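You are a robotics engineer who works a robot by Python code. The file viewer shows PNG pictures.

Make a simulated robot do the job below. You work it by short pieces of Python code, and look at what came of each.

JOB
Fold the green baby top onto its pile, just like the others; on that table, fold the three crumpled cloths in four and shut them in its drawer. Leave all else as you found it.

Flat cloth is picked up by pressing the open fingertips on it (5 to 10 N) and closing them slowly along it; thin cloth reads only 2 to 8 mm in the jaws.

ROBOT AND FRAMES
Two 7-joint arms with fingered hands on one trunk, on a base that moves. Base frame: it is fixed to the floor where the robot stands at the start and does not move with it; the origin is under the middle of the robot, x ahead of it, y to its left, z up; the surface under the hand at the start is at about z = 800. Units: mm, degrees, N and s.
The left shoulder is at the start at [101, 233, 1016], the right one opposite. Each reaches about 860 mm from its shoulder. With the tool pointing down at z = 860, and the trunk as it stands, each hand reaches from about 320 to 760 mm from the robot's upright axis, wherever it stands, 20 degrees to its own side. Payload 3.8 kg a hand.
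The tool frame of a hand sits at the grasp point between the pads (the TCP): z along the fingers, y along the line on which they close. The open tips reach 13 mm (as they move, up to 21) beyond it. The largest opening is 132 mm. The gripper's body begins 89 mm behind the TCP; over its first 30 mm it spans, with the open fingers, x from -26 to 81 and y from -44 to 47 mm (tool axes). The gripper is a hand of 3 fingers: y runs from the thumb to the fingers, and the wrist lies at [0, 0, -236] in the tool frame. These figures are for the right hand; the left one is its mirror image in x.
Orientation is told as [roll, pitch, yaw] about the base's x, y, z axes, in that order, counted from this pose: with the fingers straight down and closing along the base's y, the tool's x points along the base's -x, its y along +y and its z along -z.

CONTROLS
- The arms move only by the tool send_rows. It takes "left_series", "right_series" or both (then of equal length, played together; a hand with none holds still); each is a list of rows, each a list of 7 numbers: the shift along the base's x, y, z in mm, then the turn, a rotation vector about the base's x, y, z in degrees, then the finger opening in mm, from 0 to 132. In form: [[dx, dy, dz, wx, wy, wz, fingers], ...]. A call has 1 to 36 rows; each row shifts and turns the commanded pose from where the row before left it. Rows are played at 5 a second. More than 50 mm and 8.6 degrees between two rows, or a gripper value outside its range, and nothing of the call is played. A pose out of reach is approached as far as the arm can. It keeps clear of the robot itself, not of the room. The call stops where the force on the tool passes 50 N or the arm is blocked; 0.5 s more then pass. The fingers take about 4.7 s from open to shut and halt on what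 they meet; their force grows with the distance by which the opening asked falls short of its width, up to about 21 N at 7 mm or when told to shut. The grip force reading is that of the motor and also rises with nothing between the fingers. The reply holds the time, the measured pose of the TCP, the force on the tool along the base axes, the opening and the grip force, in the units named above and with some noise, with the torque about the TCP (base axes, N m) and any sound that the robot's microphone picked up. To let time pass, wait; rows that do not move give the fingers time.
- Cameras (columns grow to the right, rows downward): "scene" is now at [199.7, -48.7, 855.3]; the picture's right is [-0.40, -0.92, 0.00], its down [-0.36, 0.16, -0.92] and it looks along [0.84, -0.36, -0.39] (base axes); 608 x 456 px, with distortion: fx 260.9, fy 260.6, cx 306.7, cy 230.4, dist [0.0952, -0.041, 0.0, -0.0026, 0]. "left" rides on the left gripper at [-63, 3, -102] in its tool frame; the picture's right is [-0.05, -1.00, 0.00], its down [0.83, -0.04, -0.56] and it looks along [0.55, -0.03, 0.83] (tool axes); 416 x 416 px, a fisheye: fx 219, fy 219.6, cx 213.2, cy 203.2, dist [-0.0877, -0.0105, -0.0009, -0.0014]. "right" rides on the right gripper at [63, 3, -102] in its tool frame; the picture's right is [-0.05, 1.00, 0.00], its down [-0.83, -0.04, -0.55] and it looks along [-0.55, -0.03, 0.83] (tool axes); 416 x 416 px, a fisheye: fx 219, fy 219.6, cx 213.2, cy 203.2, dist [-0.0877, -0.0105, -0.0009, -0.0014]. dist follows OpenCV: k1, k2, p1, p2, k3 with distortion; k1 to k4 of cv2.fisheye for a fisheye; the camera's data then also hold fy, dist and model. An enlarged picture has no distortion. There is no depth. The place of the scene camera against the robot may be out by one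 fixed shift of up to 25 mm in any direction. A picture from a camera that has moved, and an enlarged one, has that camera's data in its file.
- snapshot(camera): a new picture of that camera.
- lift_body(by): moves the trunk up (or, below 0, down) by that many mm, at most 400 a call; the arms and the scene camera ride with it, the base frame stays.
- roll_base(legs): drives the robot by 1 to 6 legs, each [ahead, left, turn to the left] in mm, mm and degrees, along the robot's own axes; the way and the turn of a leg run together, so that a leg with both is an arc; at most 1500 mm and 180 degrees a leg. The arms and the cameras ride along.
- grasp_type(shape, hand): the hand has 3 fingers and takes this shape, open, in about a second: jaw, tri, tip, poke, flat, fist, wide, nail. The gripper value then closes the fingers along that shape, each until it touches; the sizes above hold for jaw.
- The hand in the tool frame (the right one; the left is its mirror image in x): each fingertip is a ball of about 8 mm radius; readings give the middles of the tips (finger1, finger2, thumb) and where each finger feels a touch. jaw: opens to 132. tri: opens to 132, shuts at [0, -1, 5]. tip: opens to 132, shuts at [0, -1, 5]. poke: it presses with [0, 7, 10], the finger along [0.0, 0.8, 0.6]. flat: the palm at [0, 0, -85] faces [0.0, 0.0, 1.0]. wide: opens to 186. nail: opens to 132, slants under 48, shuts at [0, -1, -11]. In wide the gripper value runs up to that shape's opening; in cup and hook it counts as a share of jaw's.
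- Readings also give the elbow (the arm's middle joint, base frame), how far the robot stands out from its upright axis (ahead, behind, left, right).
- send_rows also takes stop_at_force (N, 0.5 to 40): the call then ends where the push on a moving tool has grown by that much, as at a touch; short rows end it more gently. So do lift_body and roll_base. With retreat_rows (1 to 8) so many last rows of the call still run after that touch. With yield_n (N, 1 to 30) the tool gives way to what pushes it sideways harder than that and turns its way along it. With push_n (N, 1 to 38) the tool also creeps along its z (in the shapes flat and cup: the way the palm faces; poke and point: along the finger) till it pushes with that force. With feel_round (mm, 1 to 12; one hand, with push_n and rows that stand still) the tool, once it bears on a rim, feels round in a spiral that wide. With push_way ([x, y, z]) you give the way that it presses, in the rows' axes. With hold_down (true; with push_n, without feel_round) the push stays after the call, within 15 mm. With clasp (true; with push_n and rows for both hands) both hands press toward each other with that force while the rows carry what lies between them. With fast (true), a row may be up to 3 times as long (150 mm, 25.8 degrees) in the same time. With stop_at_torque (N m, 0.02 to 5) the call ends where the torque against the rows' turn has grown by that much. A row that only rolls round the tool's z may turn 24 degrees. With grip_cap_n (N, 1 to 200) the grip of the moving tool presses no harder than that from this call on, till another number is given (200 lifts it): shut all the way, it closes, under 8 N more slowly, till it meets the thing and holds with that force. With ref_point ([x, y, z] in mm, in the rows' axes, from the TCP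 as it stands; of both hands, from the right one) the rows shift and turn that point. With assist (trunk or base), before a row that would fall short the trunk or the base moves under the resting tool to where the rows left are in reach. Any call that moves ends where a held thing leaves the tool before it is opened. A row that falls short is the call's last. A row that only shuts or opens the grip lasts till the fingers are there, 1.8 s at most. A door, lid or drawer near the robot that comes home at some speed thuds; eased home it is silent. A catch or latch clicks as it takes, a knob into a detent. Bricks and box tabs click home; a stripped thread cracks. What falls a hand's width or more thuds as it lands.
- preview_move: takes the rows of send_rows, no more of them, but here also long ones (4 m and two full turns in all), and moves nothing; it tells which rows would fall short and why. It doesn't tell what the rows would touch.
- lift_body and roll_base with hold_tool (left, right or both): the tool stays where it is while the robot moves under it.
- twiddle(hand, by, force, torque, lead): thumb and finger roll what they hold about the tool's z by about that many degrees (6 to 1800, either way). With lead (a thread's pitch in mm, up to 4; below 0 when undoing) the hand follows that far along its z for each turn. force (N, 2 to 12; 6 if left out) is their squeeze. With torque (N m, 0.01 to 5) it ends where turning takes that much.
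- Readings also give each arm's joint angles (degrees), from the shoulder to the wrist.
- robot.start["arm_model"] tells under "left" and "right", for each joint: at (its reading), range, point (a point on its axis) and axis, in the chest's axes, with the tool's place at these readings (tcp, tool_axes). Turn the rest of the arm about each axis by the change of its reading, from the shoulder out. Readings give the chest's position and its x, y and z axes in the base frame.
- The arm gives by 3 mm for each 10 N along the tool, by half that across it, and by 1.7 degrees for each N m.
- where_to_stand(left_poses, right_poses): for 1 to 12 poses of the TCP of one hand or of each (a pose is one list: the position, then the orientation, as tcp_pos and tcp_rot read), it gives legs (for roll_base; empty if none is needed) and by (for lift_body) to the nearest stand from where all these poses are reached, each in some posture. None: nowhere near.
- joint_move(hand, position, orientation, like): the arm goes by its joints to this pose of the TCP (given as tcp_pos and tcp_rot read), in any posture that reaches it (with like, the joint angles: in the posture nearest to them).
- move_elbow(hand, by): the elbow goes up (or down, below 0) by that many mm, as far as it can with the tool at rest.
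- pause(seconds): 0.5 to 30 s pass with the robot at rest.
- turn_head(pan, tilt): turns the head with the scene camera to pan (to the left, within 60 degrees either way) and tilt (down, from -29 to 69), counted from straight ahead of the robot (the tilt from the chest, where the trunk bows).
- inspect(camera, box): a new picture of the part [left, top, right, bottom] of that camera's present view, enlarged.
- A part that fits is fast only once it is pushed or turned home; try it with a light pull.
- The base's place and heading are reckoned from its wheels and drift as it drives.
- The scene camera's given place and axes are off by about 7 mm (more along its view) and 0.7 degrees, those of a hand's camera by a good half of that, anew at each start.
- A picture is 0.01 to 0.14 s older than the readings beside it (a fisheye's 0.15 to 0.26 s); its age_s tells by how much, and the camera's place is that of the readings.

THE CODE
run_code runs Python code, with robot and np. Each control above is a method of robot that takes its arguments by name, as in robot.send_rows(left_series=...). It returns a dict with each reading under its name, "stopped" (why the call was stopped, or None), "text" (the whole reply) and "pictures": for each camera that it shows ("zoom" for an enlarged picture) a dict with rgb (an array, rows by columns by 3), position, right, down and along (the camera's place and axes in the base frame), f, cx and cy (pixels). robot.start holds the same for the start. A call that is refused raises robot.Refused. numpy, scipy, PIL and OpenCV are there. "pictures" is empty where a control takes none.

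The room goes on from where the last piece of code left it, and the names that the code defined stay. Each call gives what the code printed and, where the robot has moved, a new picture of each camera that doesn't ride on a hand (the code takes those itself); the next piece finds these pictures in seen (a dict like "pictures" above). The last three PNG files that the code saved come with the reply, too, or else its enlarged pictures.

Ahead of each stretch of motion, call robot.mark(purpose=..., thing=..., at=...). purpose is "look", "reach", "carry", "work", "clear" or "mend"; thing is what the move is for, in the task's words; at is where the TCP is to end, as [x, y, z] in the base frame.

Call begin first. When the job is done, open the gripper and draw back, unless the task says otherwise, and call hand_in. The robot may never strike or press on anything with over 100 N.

Request:
begin()

```text
The code runs in /workdir/runs/start0.
clock: 0.0
left_tcp_pos: [465.3, 60.8, 942.3]
left_tcp_rot: [-0.1, -0.2, -0.3]
left_wrist_force: [0.0, 0.0, 0.0]
left_torque: [0.0, 0.0, 0.0]
left_opening: 131.9
left_finger_force: 0.1
left_shape: jaw
left_fingertips: [[-12.0, 74.4, 5.0], [11.8, 73.9, 5.3], [-0.4, -75.0, 4.2]]
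left_joint angles: [130.8, 54.2, -65.9, 102.8, -71.9, 102.3, -9.1]
left_elbow: [393.0, 341.9, 1105.1]
right_tcp_pos: [358.8, -385.0, 986.2]
right_tcp_rot: [0.2, 0.1, 0.5]
right_wrist_force: [0.0, 0.0, 0.0]
right_torque: [0.0, 0.0, 0.0]
right_opening: 131.9
right_finger_force: 0.1
right_shape: jaw
right_fingertips: [[11.9, 74.4, 4.6], [-12.2, 74.2, 4.9], [-0.6, -74.7, 3.8]]
right_joint angles: [-60.5, 106.0, 122.8, 113.1, 116.6, -109.6, -50.7]
right_elbow: [130.0, -541.8, 1110.0]
trunk travel left (down, up): [-307.0, 175.0]
robot x, y, heading: [-3.5, 3.2, 0.0]
stands out: [550.0, 290.0, 410.0, 610.0]
chest position: [53.9, 0.0, 1007.8]
chest axes: [[0.8469, 0.0, -0.5317], [0.0, 1.0, 0.0], [0.5317, 0.0, 0.8469]]
head pan, tilt: [-23.3, 23.1]
at 0 s; pictures: scene
```

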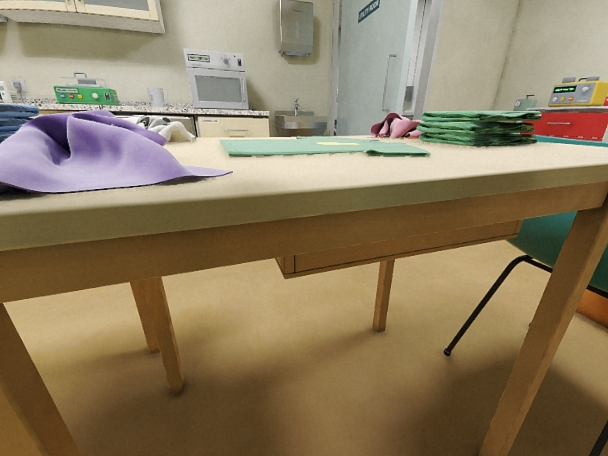

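```python
import numpy as np, cv2, json
from PIL import Image
print(robot.start.keys())
print(robot.start['arm_model'])
print({k:v for k,v in robot.start['pictures']['scene'].items() if k!='rgb'})
for c in ['left','right']:
    r=robot.snapshot(camera=c)
    p=r['pictures'][c]
    print(c,{k:v for k,v in p.items() if k!='rgb'})
    Image.fromarray(p['rgb']).resize((832,832),Image.LANCZOS).save(f'{c}.png')
print([m for m in dir(robot) if not m.startswith('_')])
```

```text
dict_keys(['stopped', 'text', 'clock', 'left_tcp_pos', 'left_tcp_rot', 'left_wrist_force', 'left_torque', 'left_opening', 'left_finger_force', 'left_shape', 'left_fingertips', 'left_joint angles', 'left_elbow', 'right_tcp_pos', 'right_tcp_rot', 'right_wrist_force', 'right_torque', 'right_opening', 'right_finger_force', 'right_shape', 'right_fingertips', 'right_joint angles', 'right_elbow', 'trunk travel left (down, up)', 'robot x, y, heading', 'stands out', 'chest position', 'chest axes', 'head pan, tilt', 'pictures', 'arm_model'])
{'left': {'at': [130.76, 54.19, -65.91, 102.83, -71.86, 102.28, -9.14], 'range': [[-66.0, 170.0], [-23.0, 147.0], [-147.0, 147.0], [2.0, 144.0], [-164.0, 164.0], [-115.0, 115.0], [-172.0, 172.0]], 'point': [[20.0, 173.9, 0.0], [35.5, 232.9, 32.2], [94.0, 273.6, 97.6], [234.9, 342.2, 262.6], [254.4, 256.6, 309.9], [256.8, 61.3, 362.9], [286.2, 61.1, 316.4]], 'axis': [[0.0, -0.9553, -0.2955], [-0.6529, -0.2238, 0.7236], [-0.6049, -0.4209, -0.676], [0.7821, -0.1545, -0.6037], [-0.0116, 0.965, -0.2619], [0.8356, 0.1532, 0.5276], [-0.5343, 0.0026, 0.8453]], 'slides': [False, False, False, False, False, False, False], 'tcp': [383.0, 60.7, 163.1], 'tool_axes': [[-0.8453, 0.0058, -0.5343], [0.0063, 1.0, 0.0009], [0.5343, -0.0026, -0.8453]]}, 'right': {'at': [-60.52, 105.95, 122.82,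 113.12, 116.58, -109.64, -50.74], 'range': [[-66.0, 170.0], [-23.0, 147.0], [-147.0, 147.0], [2.0, 144.0], [-164.0, 164.0], [-115.0, 115.0], [-172.0, 172.0]], 'point': [[20.0, -173.9, 0.0], [2.2, -239.9, 9.9], [0.4, -332.5, 37.5], [9.9, -541.6, 127.0], [56.2, -507.6, 208.6], [144.2, -386.0, 344.3], [173.3, -385.7, 297.7]], 'axis': [[0.0, -0.9553, 0.2955], [-0.4922, 0.2572, 0.8316], [-0.0188, -0.9583, 0.2853], [-0.8853, 0.1486, 0.4406], [0.4347, 0.601, 0.6708], [0.5439, -0.7688, 0.3364], [0.5299, 0.0039, -0.848]], 'slides': [False, False, False, False, False, False, False], 'tcp': [269.4, -385.0, 143.9], 'tool_axes': [[-0.848, -0.0087, -0.53], [-0.0094, 1.0, -0.0013], [0.5299, 0.0039, -0.848]]}}
{'position': array([199.7, -48.7, 855.3]), 'right': array([-0.396 , -0.9183,  0.    ]), 'down': array([-0.3602,  0.1553, -0.9198]), 'along': array([ 0.8447, -0.3642, -0.3923]), 'f': 260.9, 'cx': 306.7, 'cy': 230.4, 'fy': 260.6, 'dist': array([ 0.0952, -0.041 ,  0.    , -0.0026,  0.    ]), 'model': 'radial', 'age_s': 0.049}
left {'position': array([ 526.8,   63.7, 1044. ]), 'right': array([ 0.0472, -0.999 ,  0.0019]), 'down': array([-0.8329, -0.0383,  0.5521]), 'along': array([-0.5514, -0.0276, -0.8338]), 'f': 219.0, 'cx': 213.2, 'cy': 203.2, 'fy': 219.6, 'dist': array([-0.0877, -0.0105, -0.0009, -0.0014]), 'model': 'fisheye', 'age_s': 0.208}
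right {'position': array([ 295.9, -382.5, 1088.9]), 'right': array([0.0423, 0.9991, 0.0046]), 'down': array([ 0.8317, -0.0377,  0.5539]), 'along': array([ 0.5535, -0.0196, -0.8326]), 'f': 219.0, 'cx': 213.2, 'cy': 203.2, 'fy': 219.6, 'dist': array([-0.0877, -0.0105, -0.0009, -0.0014]), 'model': 'fisheye', 'age_s': 0.185}
['Refused', 'start']
at 0 s; pictures: left.png, right.png
```

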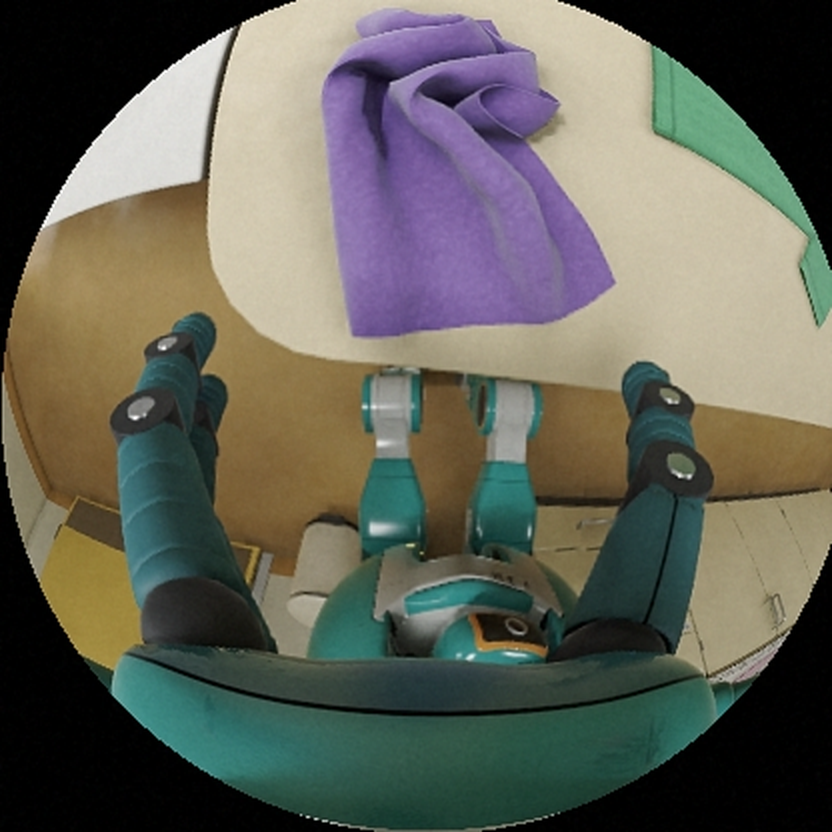

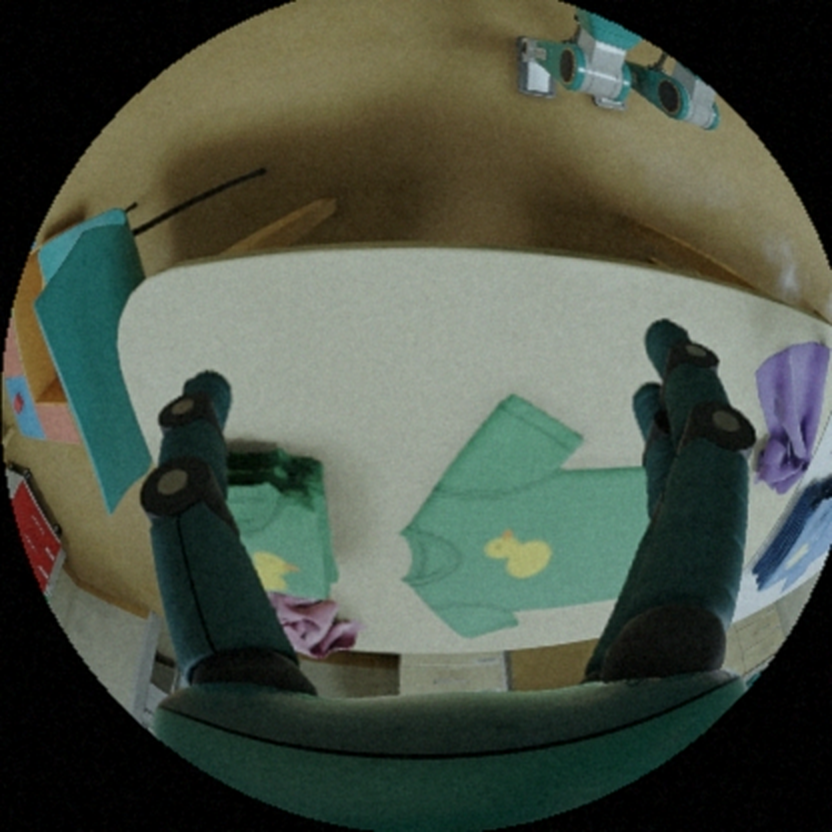

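```python
import time
lib = r'''
import numpy as np, cv2
from PIL import Image
from scipy.spatial.transform import Rotation as Rot
def proj(p, X):
    X=np.asarray(X,float); sh=X.shape[:-1]; X=X.reshape(-1,3)
    d=X-np.asarray(p['position'])
    x=d@np.asarray(p['right']); y=d@np.asarray(p['down']); z=d@np.asarray(p['along'])
    fx=p['f']; fy=p.get('fy',fx); m=p.get('model',None)
    if m=='fisheye':
        k=p['dist']; r=np.hypot(x,y); th=np.arctan2(r,z)
        td=th*(1+k[0]*th**2+k[1]*th**4+k[2]*th**6+k[3]*th**8)
        s=td/np.maximum(r,1e-9); u=fx*x*s+p['cx']; v=fy*y*s+p['cy']
        bad=th>1.35
    else:
        zz=np.maximum(z,1e-6); a=x/zz; b=y/zz; r2=a*a+b*b
        bad=z<=0
        if m is not None and p.get('dist') is not None:
            k1,k2,p1,p2,k3=p['dist']; rad=1+k1*r2+k2*r2**2+k3*r2**3
            a,b=a*rad+2*p1*a*b+p2*(r2+2*a*a), b*rad+p1*(r2+2*b*b)+2*p2*a*b
            bad=bad|(r2>2.6)
        u=fx*a+p['cx']; v=fy*b+p['cy']
    u=np.where(bad,-1e4,u); v=np.where(bad,-1e4,v)
    return np.stack([u,v],-1).reshape(sh+(2,))
def ray(p,u,v):
    fx=p['f']; fy=p.get('fy',fx); m=p.get('model',None)
    a=(u-p['cx'])/fx; b=(v-p['cy'])/fy
    if m=='fisheye':
        k=p['dist']; td=np.hypot(a,b); th=td
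        for i in range(30):
            th=td/(1+k[0]*th**2+k[1]*th**4+k[2]*th**6+k[3]*th**8)
        s=np.sin(th)/max(td,1e-9); d=np.array([a*s,b*s,np.cos(th)])
    else:
        if m is not None and p.get('dist') is not None:
            k1,k2,p1,p2,k3=p['dist']; x,y=a,b
            for i in range(30):
                r2=x*x+y*y; rad=1+k1*r2+k2*r2**2+k3*r2**3
                x=(a-(2*p1*x*y+p2*(r2+2*x*x)))/rad; y=(b-(p1*(r2+2*y*y)+2*p2*x*y))/rad
            a,b=x,y
        d=np.array([a,b,1.0])
    D=d[0]*np.asarray(p['right'])+d[1]*np.asarray(p['down'])+d[2]*np.asarray(p['along'])
    return D/np.linalg.norm(D)
def hit(p,u,v,z=800):
    D=ray(p,u,v); o=np.asarray(p['position']); return o+D*(z-o[2])/D[2]
def tri(obs):
    A=np.zeros((3,3)); b=np.zeros(3); L=[]
    for p,u,v in obs:
        D=ray(p,u,v); o=np.asarray(p['position']); M=np.eye(3)-np.outer(D,D); A+=M; b+=M@o; L.append((M,o))
    X=np.linalg.solve(A,b)
    return X,[round(float(np.linalg.norm(M@(X-o))),1) for M,o in L]
def ortho(p,x0,x1,y0,y1,z=800,s=1.0,grid=50,gain=1.0):
    # picture: up = +x, left = +y
    xs=x1-(np.arange(int((x1-x0)*s))+.5)/s; ys=y1-(np.arange(int((y1-y0)*s))+.5)/s
    Xg,Yg=np.meshgrid(xs,ys,indexing='ij')
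    uv=proj(p,np.stack([Xg,Yg,np.full_like(Xg,z)],-1)).astype(np.float32)
    im=cv2.remap(p['rgb'],uv[...,0],uv[...,1],cv2.INTER_CUBIC)
    if gain!=1: im=np.clip(im.astype(float)*gain,0,255).astype(np.uint8)
    if grid: im=drawgrid(im,x0,x1,y0,y1,s,grid)
    return im
def drawgrid(im,x0,x1,y0,y1,s,grid):
    ov=im.copy()
    for x in range(int(np.ceil(x0/grid))*grid,int(x1)+1,grid):
        r=int(round((x1-x)*s)); cv2.line(ov,(0,r),(im.shape[1],r),(255,255,255) if x%(2*grid) else (255,0,0),1)
    for y in range(int(np.ceil(y0/grid))*grid,int(y1)+1,grid):
        c=int(round((y1-y)*s)); cv2.line(ov,(c,0),(c,im.shape[0]),(255,255,255) if y%(2*grid) else (255,0,0),1)
    im=cv2.addWeighted(ov,0.3,im,0.7,0)
    st=grid if grid*s>=45 else 2*grid
    for x in range(int(np.ceil(x0/st))*st,int(x1)+1,st):
        cv2.putText(im,str(x),(2,int((x1-x)*s)-2),cv2.FONT_HERSHEY_SIMPLEX,0.42,(255,255,0),1,cv2.LINE_AA)
    for y in range(int(np.ceil(y0/st))*st,int(y1)+1,st):
        cv2.putText(im,str(y),(int((y1-y)*s)+2,12),cv2.FONT_HERSHEY_SIMPLEX,0.42,(255,255,0),1,cv2.LINE_AA)
    return im
def save(im,name,k=1):
    if isinstance(im,dict): im=im['rgb']
    I=Image.fromarray(im)
    if k!=1: I=I.resize((int(I.width*k),int(I.height*k)),Image.LANCZOS)
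    I.save(name)
R0=np.array([[-1,0,0],[0,1,0],[0,0,-1]],float)
def Rrpy(rpy): return Rot.from_euler('xyz',rpy,degrees=True).as_matrix()@R0
def rpyR(R): return Rot.from_matrix(R@R0.T).as_euler('xyz',degrees=True)
'''
open('lib.py','w').write(lib); exec(lib)
def snap(c): return robot.snapshot(camera=c)['pictures'][c]
def zoom(c,box): return robot.inspect(camera=c,box=[int(b) for b in box])['pictures']['zoom']
z1=zoom('scene',[360,90,560,170]); print({k:v for k,v in z1.items() if k!='rgb'}, z1['rgb'].shape)
save(z1,'a.png')
z2=zoom('scene',[260,190,540,300]); save(z2,'b.png')
pr=snap('right'); pl=snap('left'); ps=snap('scene')
save(ortho(pr,250,1200,-900,400,800,0.8,gain=1.3),'c.png')
```

```text
{'position': array([199.7, -48.7, 855.3]), 'right': array([-0.396 , -0.9183,  0.    ]), 'down': array([-0.3602,  0.1553, -0.9198]), 'along': array([ 0.8447, -0.3642, -0.3923]), 'f': 834.6, 'cx': -167.1, 'cy': 538.7, 'age_s': 0.049} (454, 608, 3)
at 0 s; pictures: a.png, b.png, c.png
```

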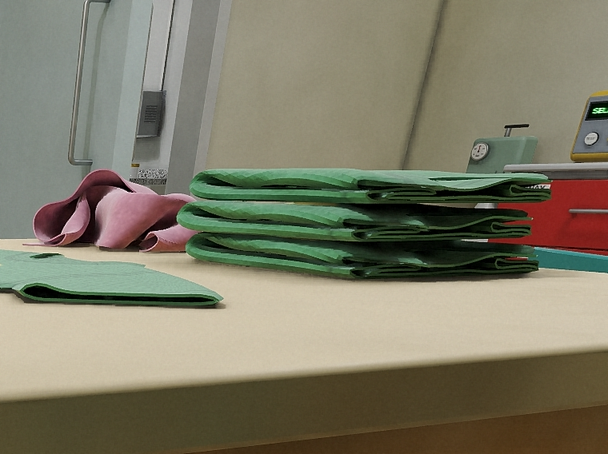

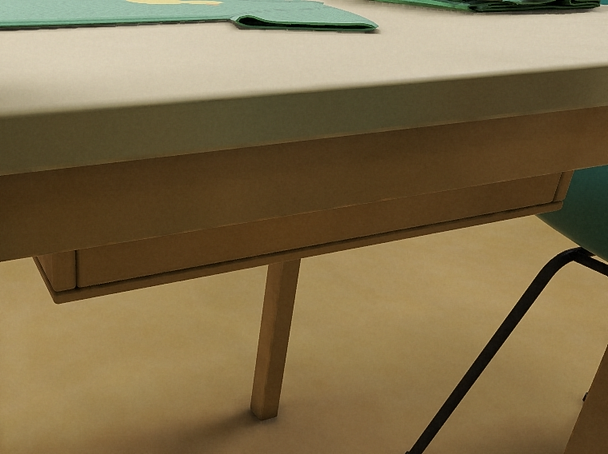

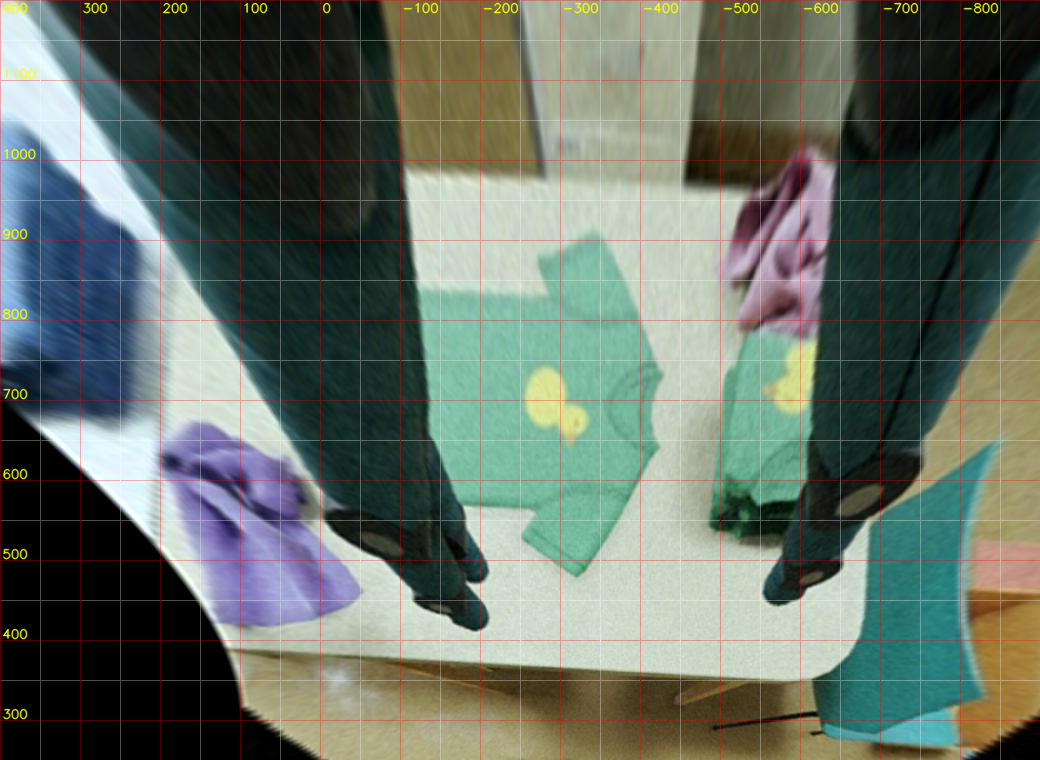

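```python
def st(r,keys=None):
    if r.get('stopped'): print('STOPPED:',r['stopped'])
    ks=keys or ['clock','left_tcp_pos','left_tcp_rot','left_wrist_force','left_opening','right_tcp_pos','right_tcp_rot','right_wrist_force','right_opening','robot x, y, heading','chest position','trunk travel left (down, up)']
    print({k:(np.round(r[k],1).tolist() if k in r else None) for k in ks})
P0={'right':pr,'left':pl,'scene':ps}
robot.mark(purpose='look',thing='the table with the green baby top and the cloths',at=[359,-385,1161])
r=robot.lift_body(by=175); print(r['text'])
pr=snap('right'); pl=snap('left'); ps=snap('scene')
print(ps['position'],ps['along'])
save(pr,'a.png',2); save(pl,'b.png',2)
```

```text
clock: 2.8
left_tcp_pos: [466.8, 60.7, 1114.8]
left_tcp_rot: [-0.1, 0.0, -0.3]
left_wrist_force: [0.1, 0.1, 0.0]
left_torque: [-0.02, 0.0, 0.0]
left_opening: 131.9
left_finger_force: 0.1
left_shape: jaw
left_fingertips: [[-12.0, 74.4, 5.0], [11.8, 73.9, 5.3], [-0.4, -75.0, 4.2]]
left_joint angles: [102.3, 41.4, -62.9, 85.0, -79.4, 104.0, -22.6]
left_elbow: [328.9, 315.9, 1273.0]
right_tcp_pos: [360.8, -385.8, 1159.0]
right_tcp_rot: [0.4, 0.3, 0.5]
right_wrist_force: [-0.4, -0.1, 0.3]
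right_torque: [0.01, -0.06, 0.0]
right_opening: 131.9
right_finger_force: 0.1
right_shape: jaw
right_fingertips: [[11.9, 74.4, 4.6], [-12.2, 74.2, 4.9], [-0.6, -74.7, 3.8]]
right_joint angles: [-25.1, 125.7, 47.1, 99.0, 124.0, -93.6, -63.9]
right_elbow: [84.9, -498.1, 1361.0]
trunk travel left (down, up): [-482.0, 0.0]
robot x, y, heading: [-3.4, 3.2, 0.0]
stands out: [560.0, 280.0, 390.0, 580.0]
chest position: [-17.4, -0.1, 1183.8]
chest axes: [[0.9929, 0.0001, -0.1191], [0.0, 1.0, 0.0001], [0.1191, -0.0001, 0.9929]]
head pan, tilt: [-23.3, 23.1]
[ 222.3  -48.8 1067. ] [ 0.8443 -0.3641 -0.3932]
at 3 s; pictures: scene, a.png, b.png
```

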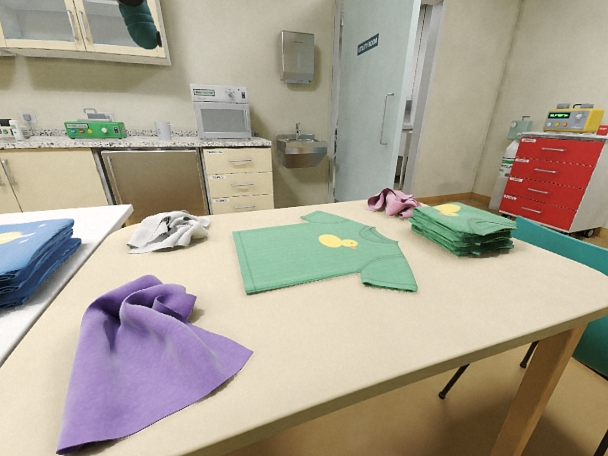

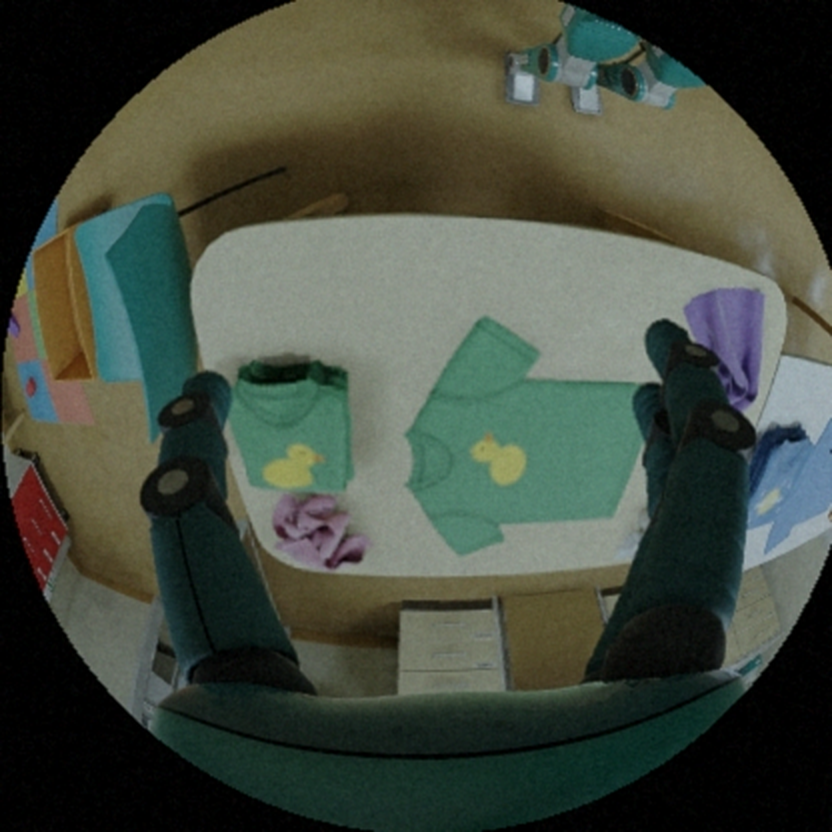

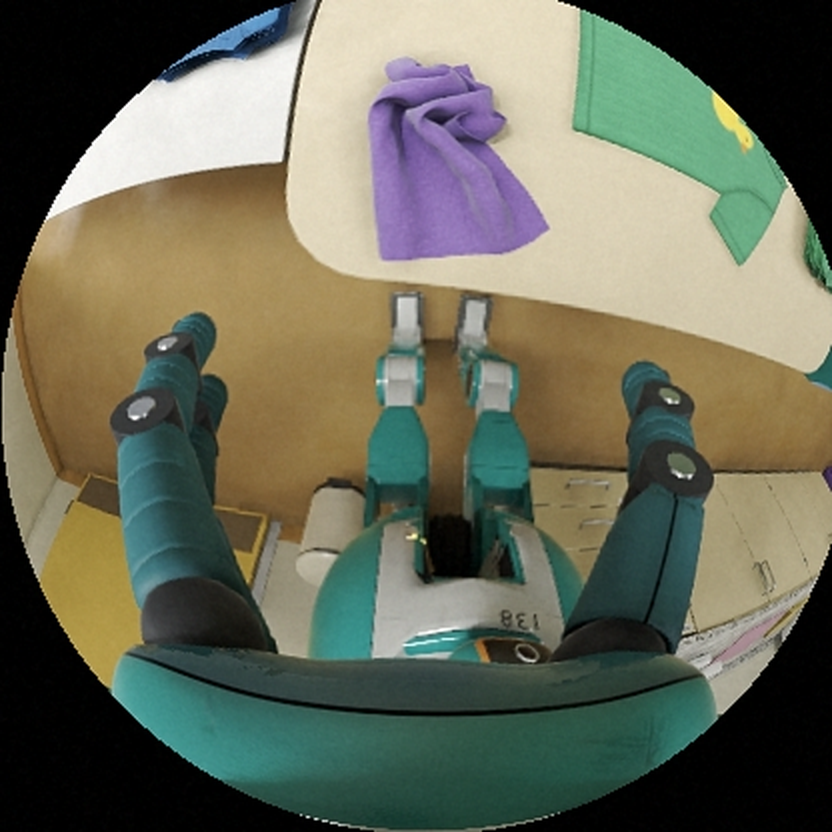

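```python
P1={'right':pr,'left':pl,'scene':ps}
save(ortho(pr,300,1050,-750,300,800,1.0,gain=1.4),'a.png')
save(ortho(ps,300,1050,-750,300,800,1.0),'b.png')
z1=zoom('scene',[400,180,530,270]); save(z1,'c.png',1.6)
```

```text
at 3 s; pictures: a.png, b.png, c.png
```

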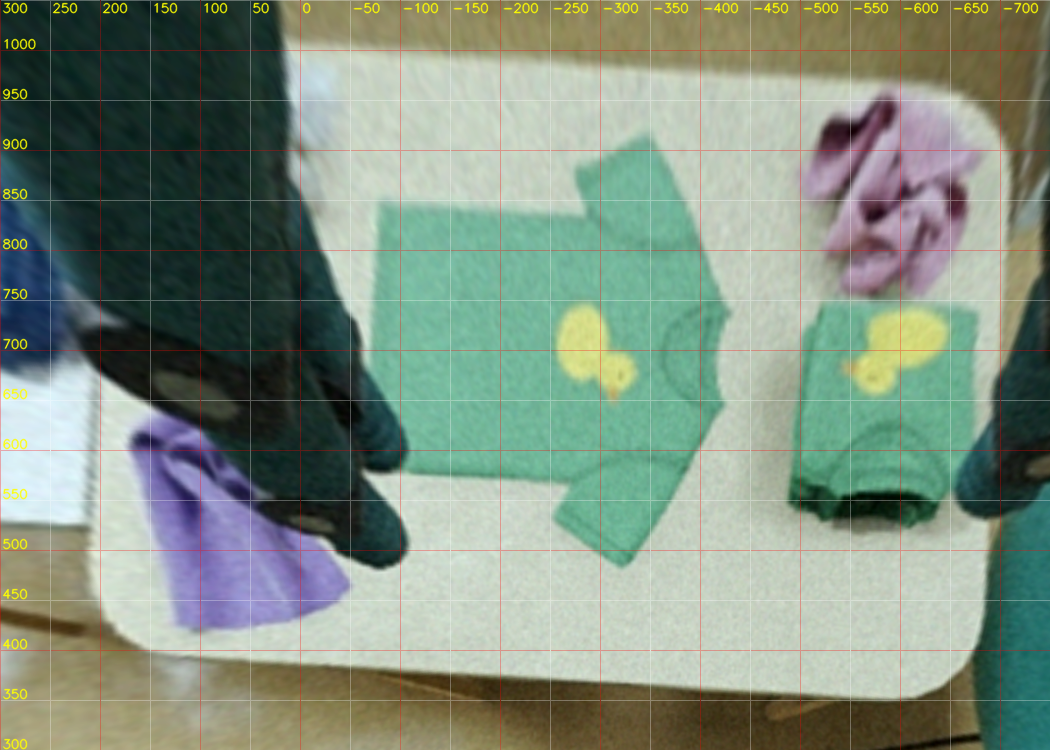

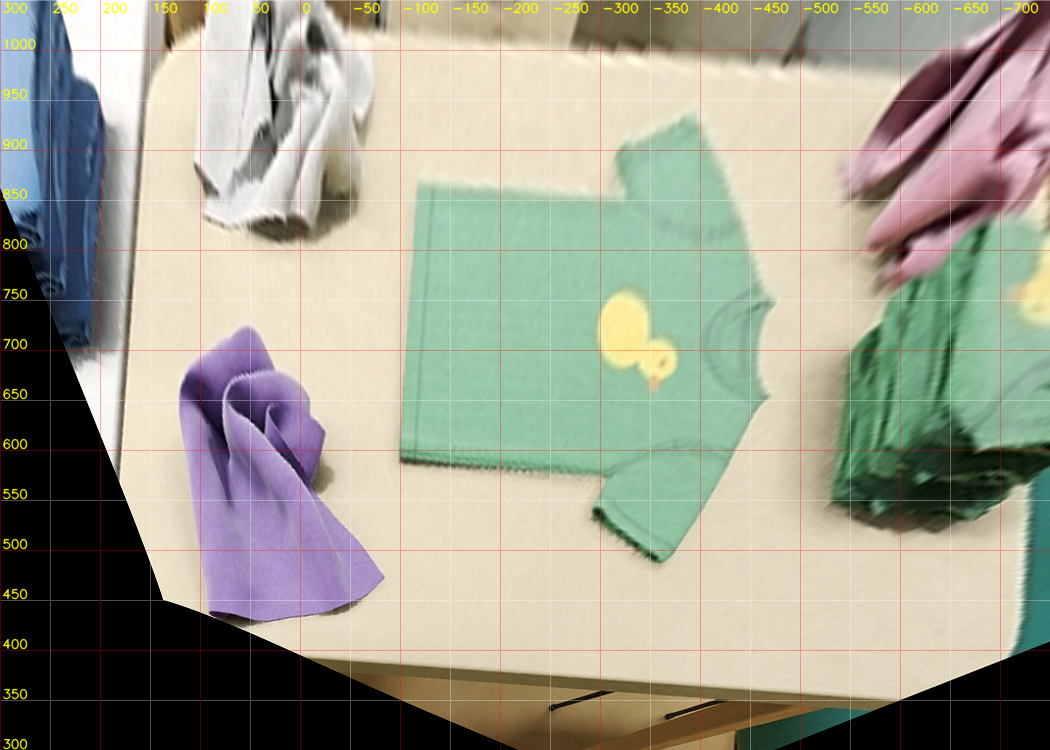

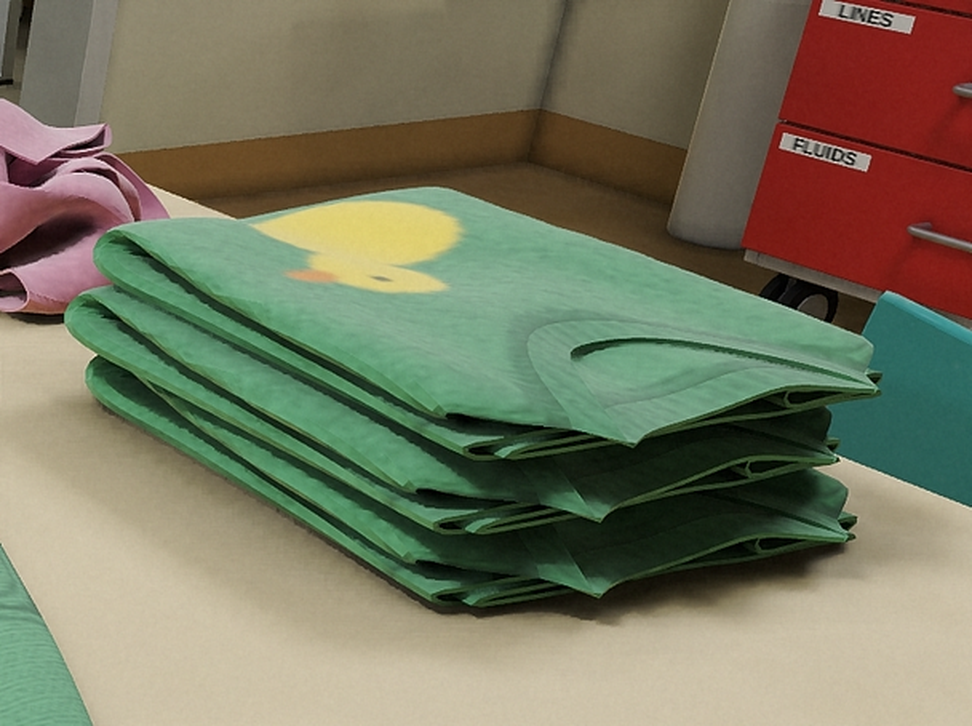

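```python
p=z2
for z in [740,720,700,680,660,640,620,600]:
    print(z, np.round(hit(p,55,303,z)), np.round(hit(p,562,210,z)), np.round(hit(p,33,258,z)), '| apron', np.round(hit(p,33,258,z)), np.round(hit(p,575,170,z)))
p=P0['scene']
print('legs',[np.round(hit(p,u,v,0)) for u,v in [(176,393),(153,351),(379,332),(447,356)]])
p=P1['scene']
print('floor pts',[np.round(hit(p,u,v,0)) for u,v in [(440,199),(472,199),(505,222),(590,240),(442,399)]])
save(ortho(P1['right'],-1000,3000,-2500,1500,0,0.24,grid=250,gain=1.5),'a.png')
save(ortho(P1['left'],-2500,1500,-2000,2000,0,0.24,grid=250),'b.png')
save(P0['scene'],'c.png',2)
```

```text
740 [ 366. -102.  740.] [ 346. -347.  740.] [ 400. -104.  740.] | apron [ 400. -104.  740.] [ 377. -410.  740.]
720 [ 395. -111.  720.] [ 371. -399.  720.] [ 435. -114.  720.] | apron [ 435. -114.  720.] [ 407. -473.  720.]
700 [ 424. -120.  700.] [ 396. -451.  700.] [ 470. -123.  700.] | apron [ 470. -123.  700.] [ 438. -536.  700.]
680 [ 453. -129.  680.] [ 421. -502.  680.] [ 504. -133.  680.] | apron [ 504. -133.  680.] [ 469. -598.  680.]
660 [ 482. -138.  660.] [ 447. -554.  660.] [ 539. -142.  660.] | apron [ 539. -142.  660.] [ 499. -661.  660.]
640 [ 511. -148.  640.] [ 472. -606.  640.] [ 574. -152.  640.] | apron [ 574. -152.  640.] [ 530. -724.  640.]
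620 [ 539. -157.  620.] [ 497. -658.  620.] [ 609. -162.  620.] | apron [ 609. -162.  620.] [ 561. -786.  620.]
600 [ 568. -166.  600.] [ 523. -709.  600.] [ 643. -171.  600.] | apron [ 643. -171.  600.] [ 591. -849.  600.]
legs [array([943., 104.,   0.]), array([1169.,  190.,    0.]), array([ 887., -686.,   -0.]), array([ 690., -851.,    0.])]
floor pts [array([ 2805., -3212.,     0.]), array([ 2625., -3599.,     0.]), array([ 1875., -3106.,     0.]), array([ 1279., -3339.,     0.]), array([ 689., -853.,    0.])]
at 3 s; pictures: a.png, b.png, c.png
```

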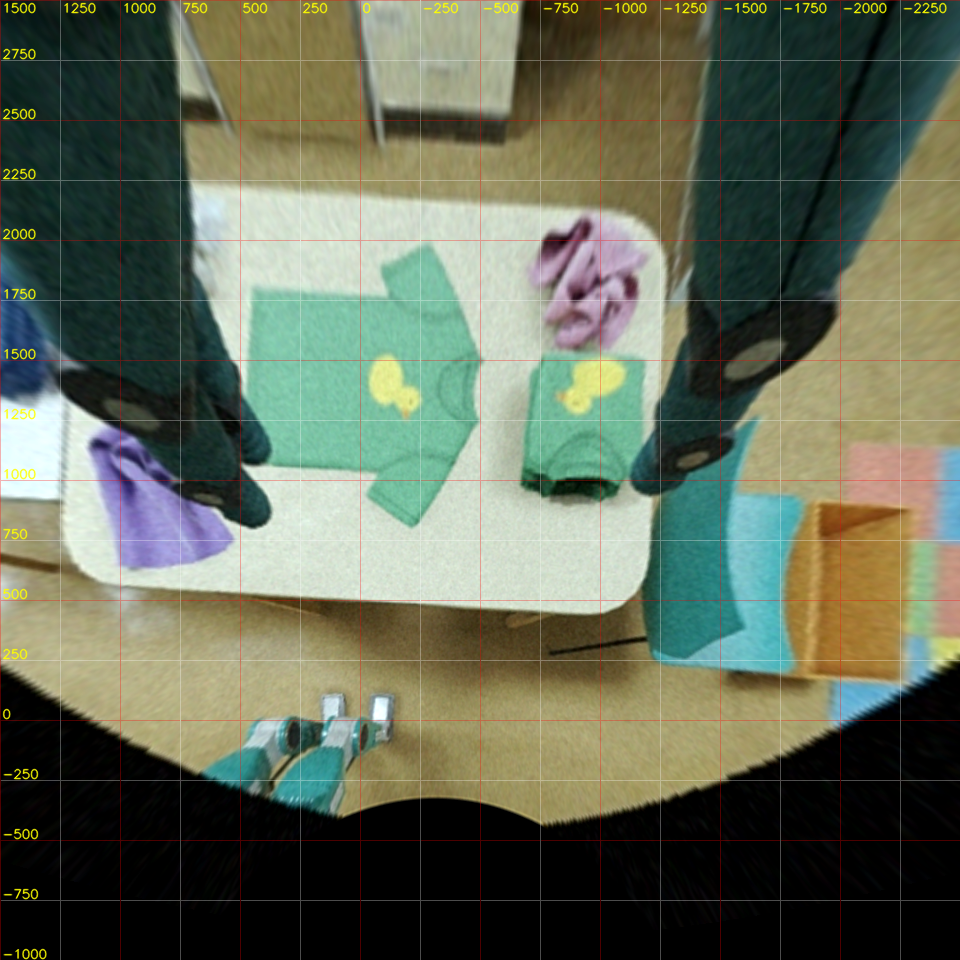

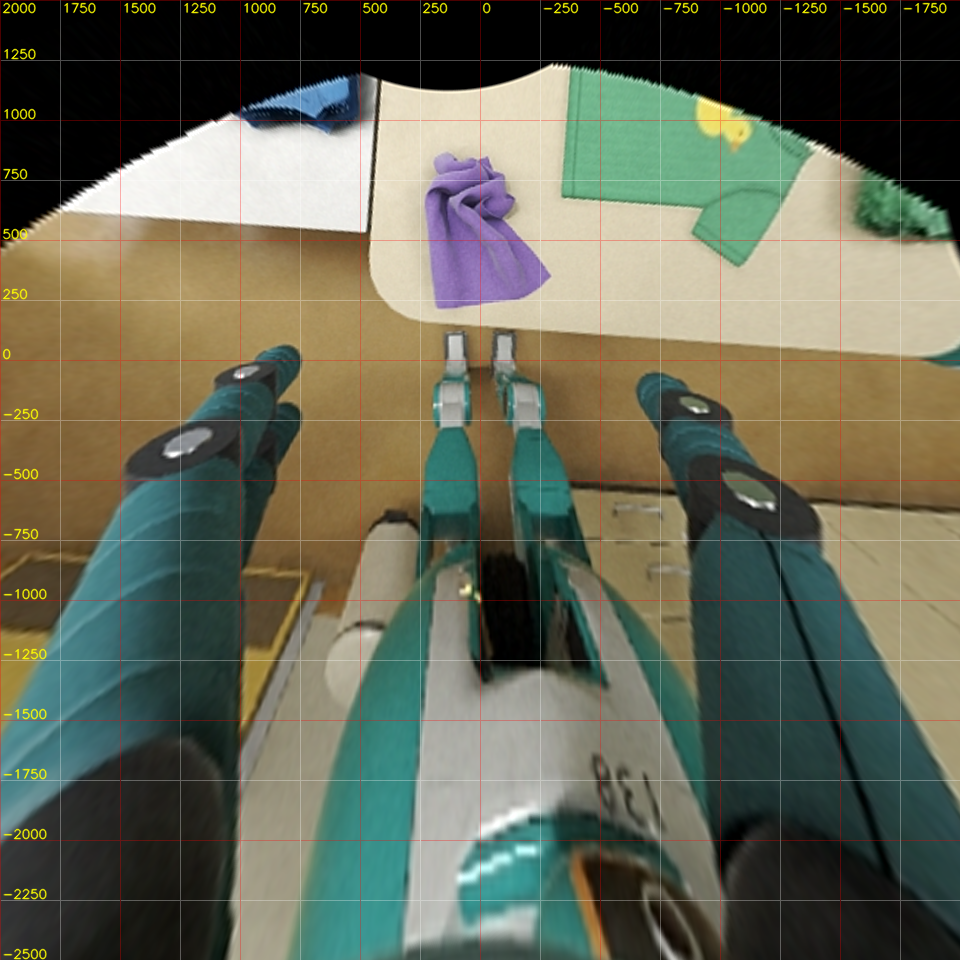

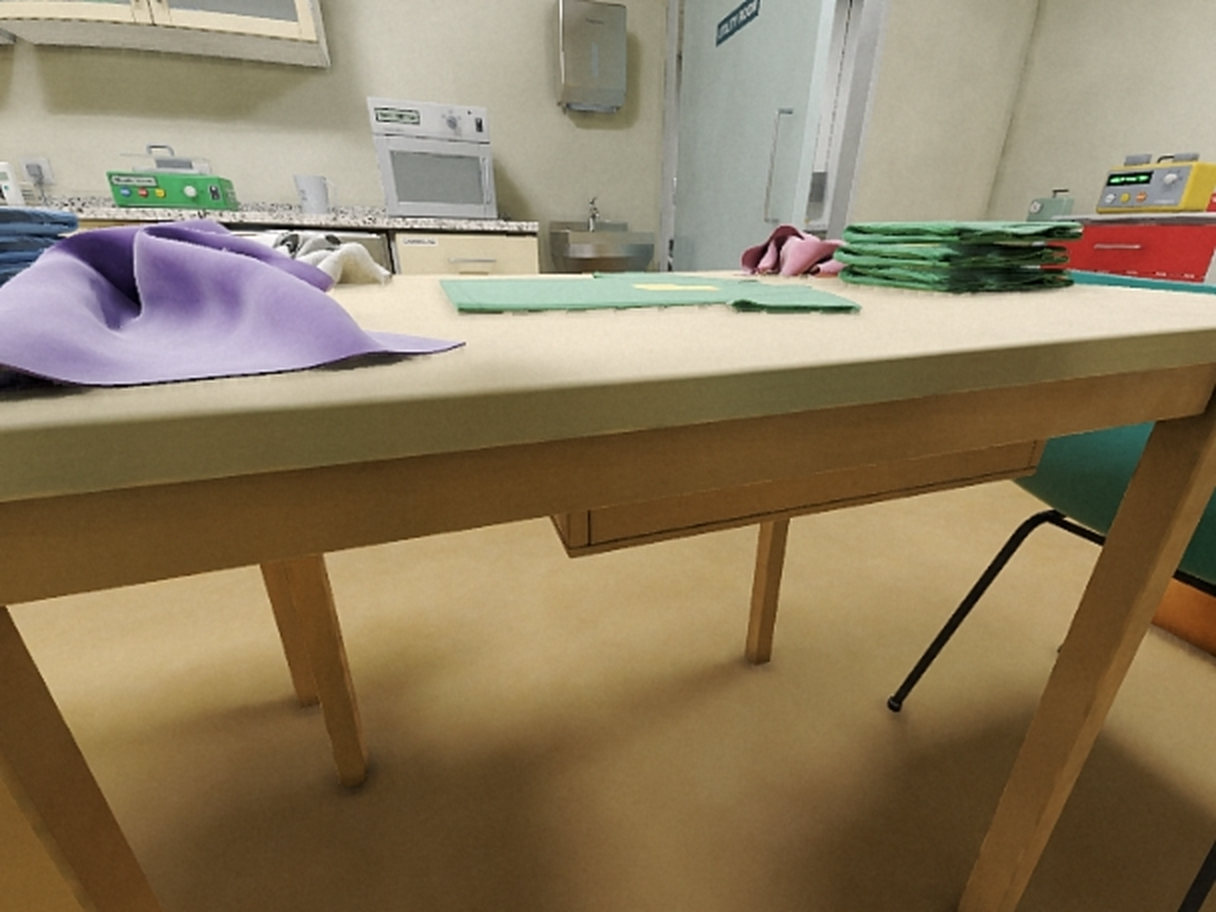

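```python
lib2=r'''
def tiles(cam,x0,x1,y0,y1,z=800,size=140):
    p=snap(cam); H,W=p['rgb'].shape[:2]
    g=np.array([[x,y,z] for x in np.linspace(x0,x1,25) for y in np.linspace(y0,y1,25)])
    uv=proj(p,g); ok=(uv[:,0]>=0)&(uv[:,0]<W)&(uv[:,1]>=0)&(uv[:,1]<H); uv=uv[ok]
    T=[]
    if len(uv)==0: return [p]
    sw=size; sh=size*H/W
    u0,v0=uv.min(0)-4; u1,v1=uv.max(0)+4
    nu=max(1,int(np.ceil((u1-u0)/(sw*0.85)))); nv=max(1,int(np.ceil((v1-v0)/(sh*0.85))))
    for i in range(nu):
        for j in range(nv):
            cu=u0+(i+.5)*(u1-u0)/nu; cv=v0+(j+.5)*(v1-v0)/nv
            if not ((abs(uv[:,0]-cu)<sw/2)&(abs(uv[:,1]-cv)<sh/2)).any(): continue
            cu=np.clip(cu,sw/2,W-sw/2); cv=np.clip(cv,sh/2,H-sh/2)
            try: T.append(zoom(cam,[cu-sw/2,cv-sh/2,cu+sw/2,cv+sh/2]))
            except Exception as e: print('tile',e)
    return [p]+T
def mosaic(T,x0,x1,y0,y1,z=800,s=1.0,grid=50,gain=1.0):
    xs=x1-(np.arange(int((x1-x0)*s))+.5)/s; ys=y1-(np.arange(int((y1-y0)*s))+.5)/s
    Xg,Yg=np.meshgrid(xs,ys,indexing='ij'); G=np.stack([Xg,Yg,np.full_like(Xg,z)],-1)
    acc=np.zeros(Xg.shape+(3,)); wt=np.zeros(Xg.shape)
    for i,p in enumerate(T):
        uv=proj(p,G).astype(np.float32); H,W=p['rgb'].shape[:2]
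        w=np.clip(np.minimum(np.minimum(uv[...,0],W-1-uv[...,0]),np.minimum(uv[...,1],H-1-uv[...,1])),0,40)**2
        if i==0 and len(T)>1: w=w*1e-4
        im=cv2.remap(p['rgb'],uv[...,0],uv[...,1],cv2.INTER_LINEAR)
        acc+=im*w[...,None]; wt+=w
    im=np.clip(acc/np.maximum(wt,1e-9)[...,None]*gain,0,255).astype(np.uint8)
    if grid: im=drawgrid(im,x0,x1,y0,y1,s,grid)
    return im
'''
open('lib2.py','w').write(lib2); exec(lib2)
t=time.time()
Tr=tiles('right',350,1020,-720,220,size=100); print(len(Tr),time.time()-t, {k:v for k,v in Tr[1].items() if k!='rgb'})
Ts=tiles('scene',400,1020,-720,220,size=200); Tl=tiles('left',350,800,-500,220,size=110); print(len(Ts),len(Tl),time.time()-t)
save(mosaic(Tr,430,1000,-720,0,804,1.5,gain=1.4),'a.png')
save(mosaic(Ts,430,1000,-720,0,804,1.5),'b.png')
save(mosaic(Tl,350,850,-500,220,804,1.5),'c.png')
```

```text
13 3.381892204284668 {'position': array([ 298.2, -383.4, 1261.6]), 'right': array([0.042 , 0.999 , 0.0071]), 'down': array([ 0.8335, -0.039 ,  0.5511]), 'along': array([ 0.5509, -0.0172, -0.8344]), 'f': 464.0, 'cx': 520.6, 'cy': 448.9, 'age_s': 0.161}
12 10 9.577601194381714
at 3 s; pictures: a.png, b.png, c.png
```

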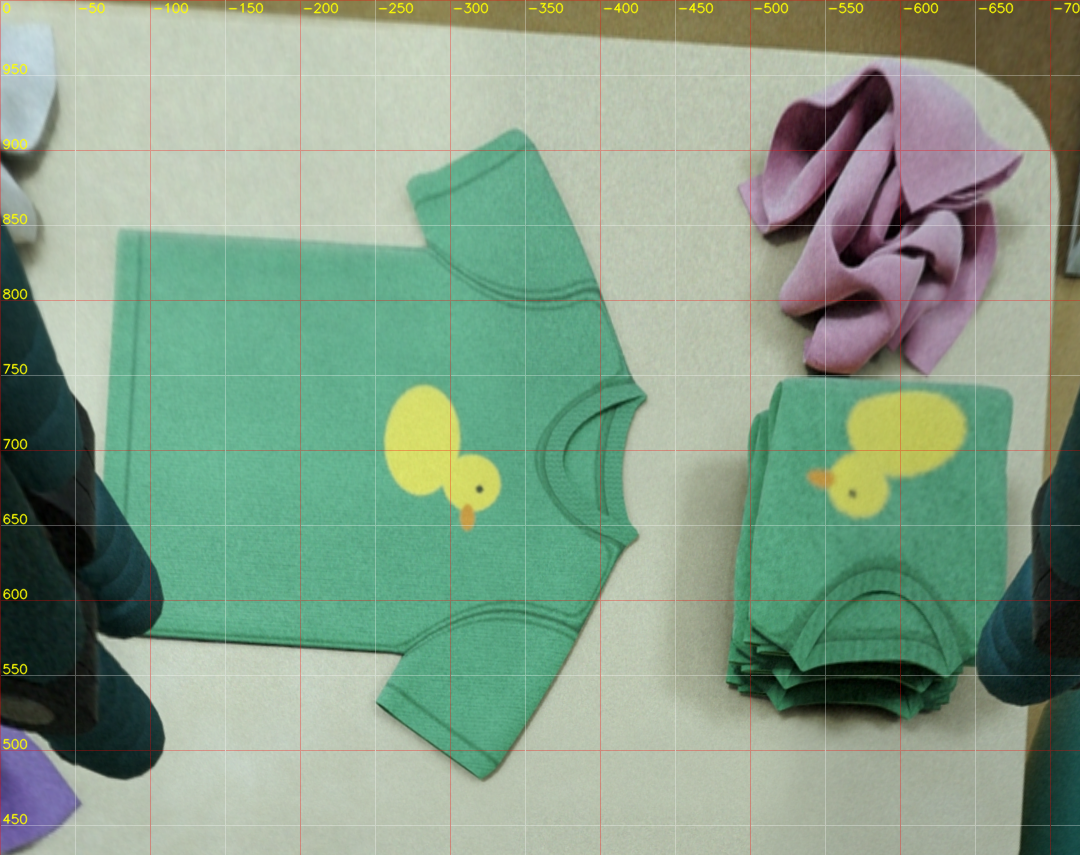

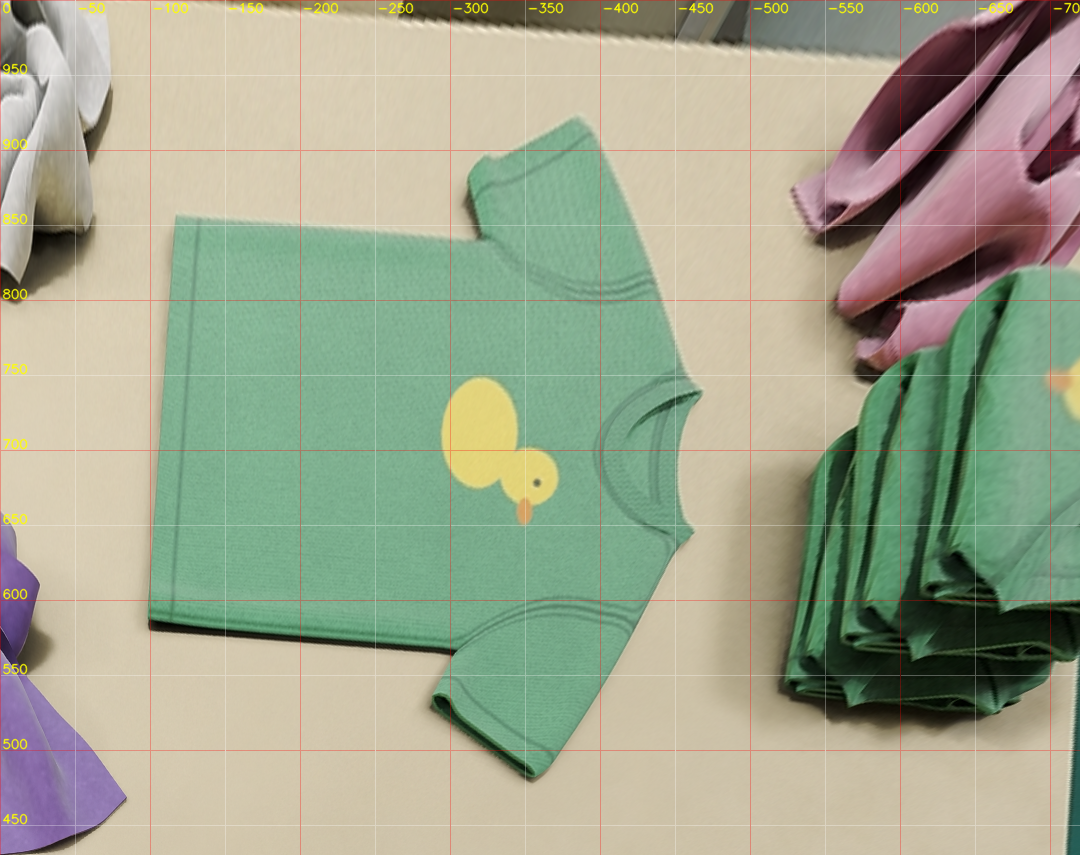

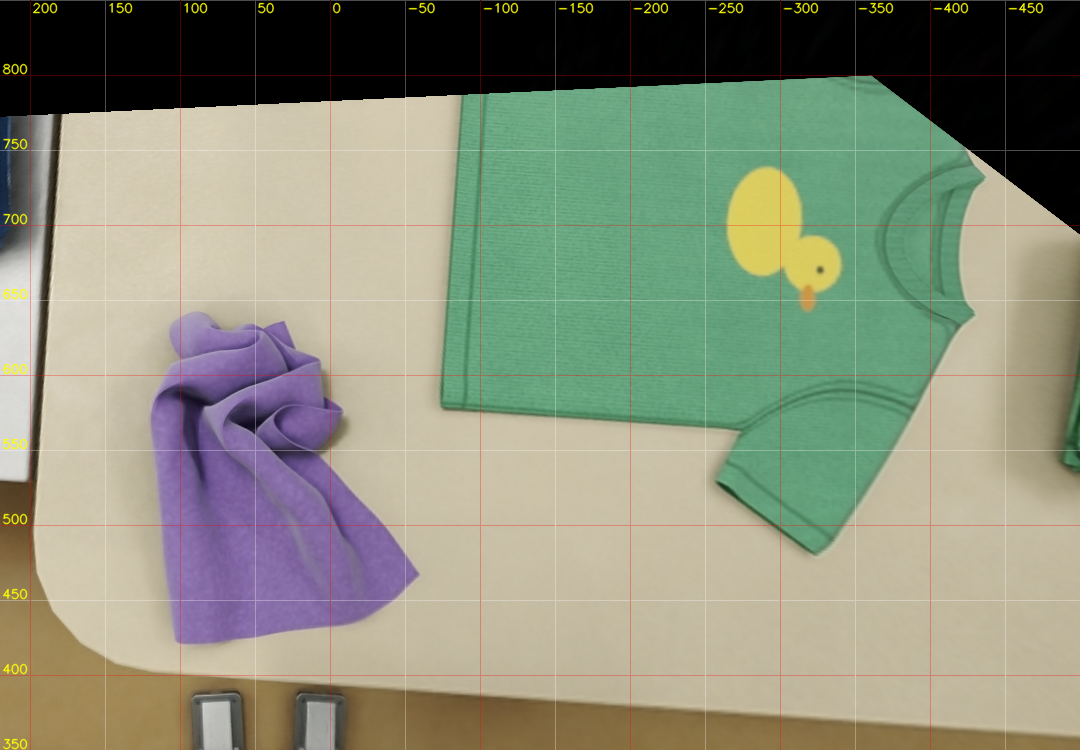

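```python
from scipy.optimize import least_squares
def m2w(u,v,x1,y1,s,z): return np.array([x1-v/s,y1-u/s,z])
# features: right mosaic, scene mosaic, left mosaic
F={'hemfar':((120,230),(177,215),None),'pitfar':((427,249),(485,240),None),'pitnear':((403,654),(455,651),(740,430)),
'colfar':((646,397),(703,391),(985,177)),'colnear':((638,537),(694,532),(974,314)),'eye':((479,489),(537,483),(820,270)),
'sl1':((377,702),(432,703),(716,480)),'purple':((81,804),(127,798),(419,574)),'hemnear':(None,(150,620),(442,405)),
'pink':((738,188),(791,190),None),'pileA':((803,671),(1003,611),None),'pilebeak':((807,478),(1045,381),None)}
cams=[Tr[0],Ts[0],Tl[0]]; org=[(1000,0),(1000,0),(850,220)]
obs=[]
for k,v in F.items():
    for i,uv in enumerate(v):
        if uv is not None:
            X=m2w(uv[0],uv[1],*org[i],1.5,804); d=X-cams[i]['position']; d/=np.linalg.norm(d)
            obs.append((k,i,d))
names=list(F)
def camR(p): return np.stack([p['right'],p['down'],p['along']],1)
def res(q):
    r=[]
    for k,i,d in obs:
        X=q[18+3*names.index(k):21+3*names.index(k)]
        o=cams[i]['position']+q[6*i:6*i+3]; Rc=camR(cams[i]); dd=Rc@Rot.from_rotvec(np.radians(q[6*i+3:6*i+6])).as_matrix()@np.linalg.inv(Rc)@d
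        r+=list(np.cross(X-o,dd)/0.8)
    for i,(sp,sr) in enumerate([(3.5,0.4),(15,0.5),(3.5,0.4)]):
        r+=list(q[6*i:6*i+3]/sp)+list(q[6*i+3:6*i+6]/sr)
    return np.array(r)
q0=np.concatenate([np.zeros(18)]+[[700,-300,804]]*len(names))
so=least_squares(res,q0); q=so.x
print(np.round(q[:18].reshape(3,6),2)); 
for j,k in enumerate(names): print(k,np.round(q[18+3*j:21+3*j],1))
print(so.cost)
zp=q[18+3*names.index('pilebeak')+2]
save(mosaic(Tr,480,760,-700,-440,zp,3.5,grid=20,gain=1.4),'a.png')
save(zoom('scene',[440,215,520,265]),'b.png',1.6)
```

```text
[[ 1.080e+00 -7.300e-01 -1.980e+00  2.000e-02 -2.100e-01  2.100e-01]
 [ 4.240e+00  2.398e+01 -4.230e+00  1.800e-01 -4.000e-02 -1.500e-01]
 [-1.310e+00 -5.700e-01  2.210e+00 -1.700e-01  1.500e-01 -1.000e-01]]
hemfar [836.5 -90.9 811.8]
pitfar [ 825.5 -290.4  810.2]
pitnear [ 561.7 -272.8  808.4]
colfar [ 729.4 -433.   809.5]
colnear [ 638.7 -427.5  808.7]
eye [ 667.5 -323.5  810.7]
sl1 [ 528.4 -256.6  809.4]
purple [465.1 -60.2 807.9]
hemnear [577.3 -74.2 810.9]
pink [ 868.1 -494.9  807.2]
pileA [ 523.6 -520.1  854.9]
pilebeak [ 628.7 -519.9  864.4]
8.481744655787933
at 3 s; pictures: a.png, b.png
```

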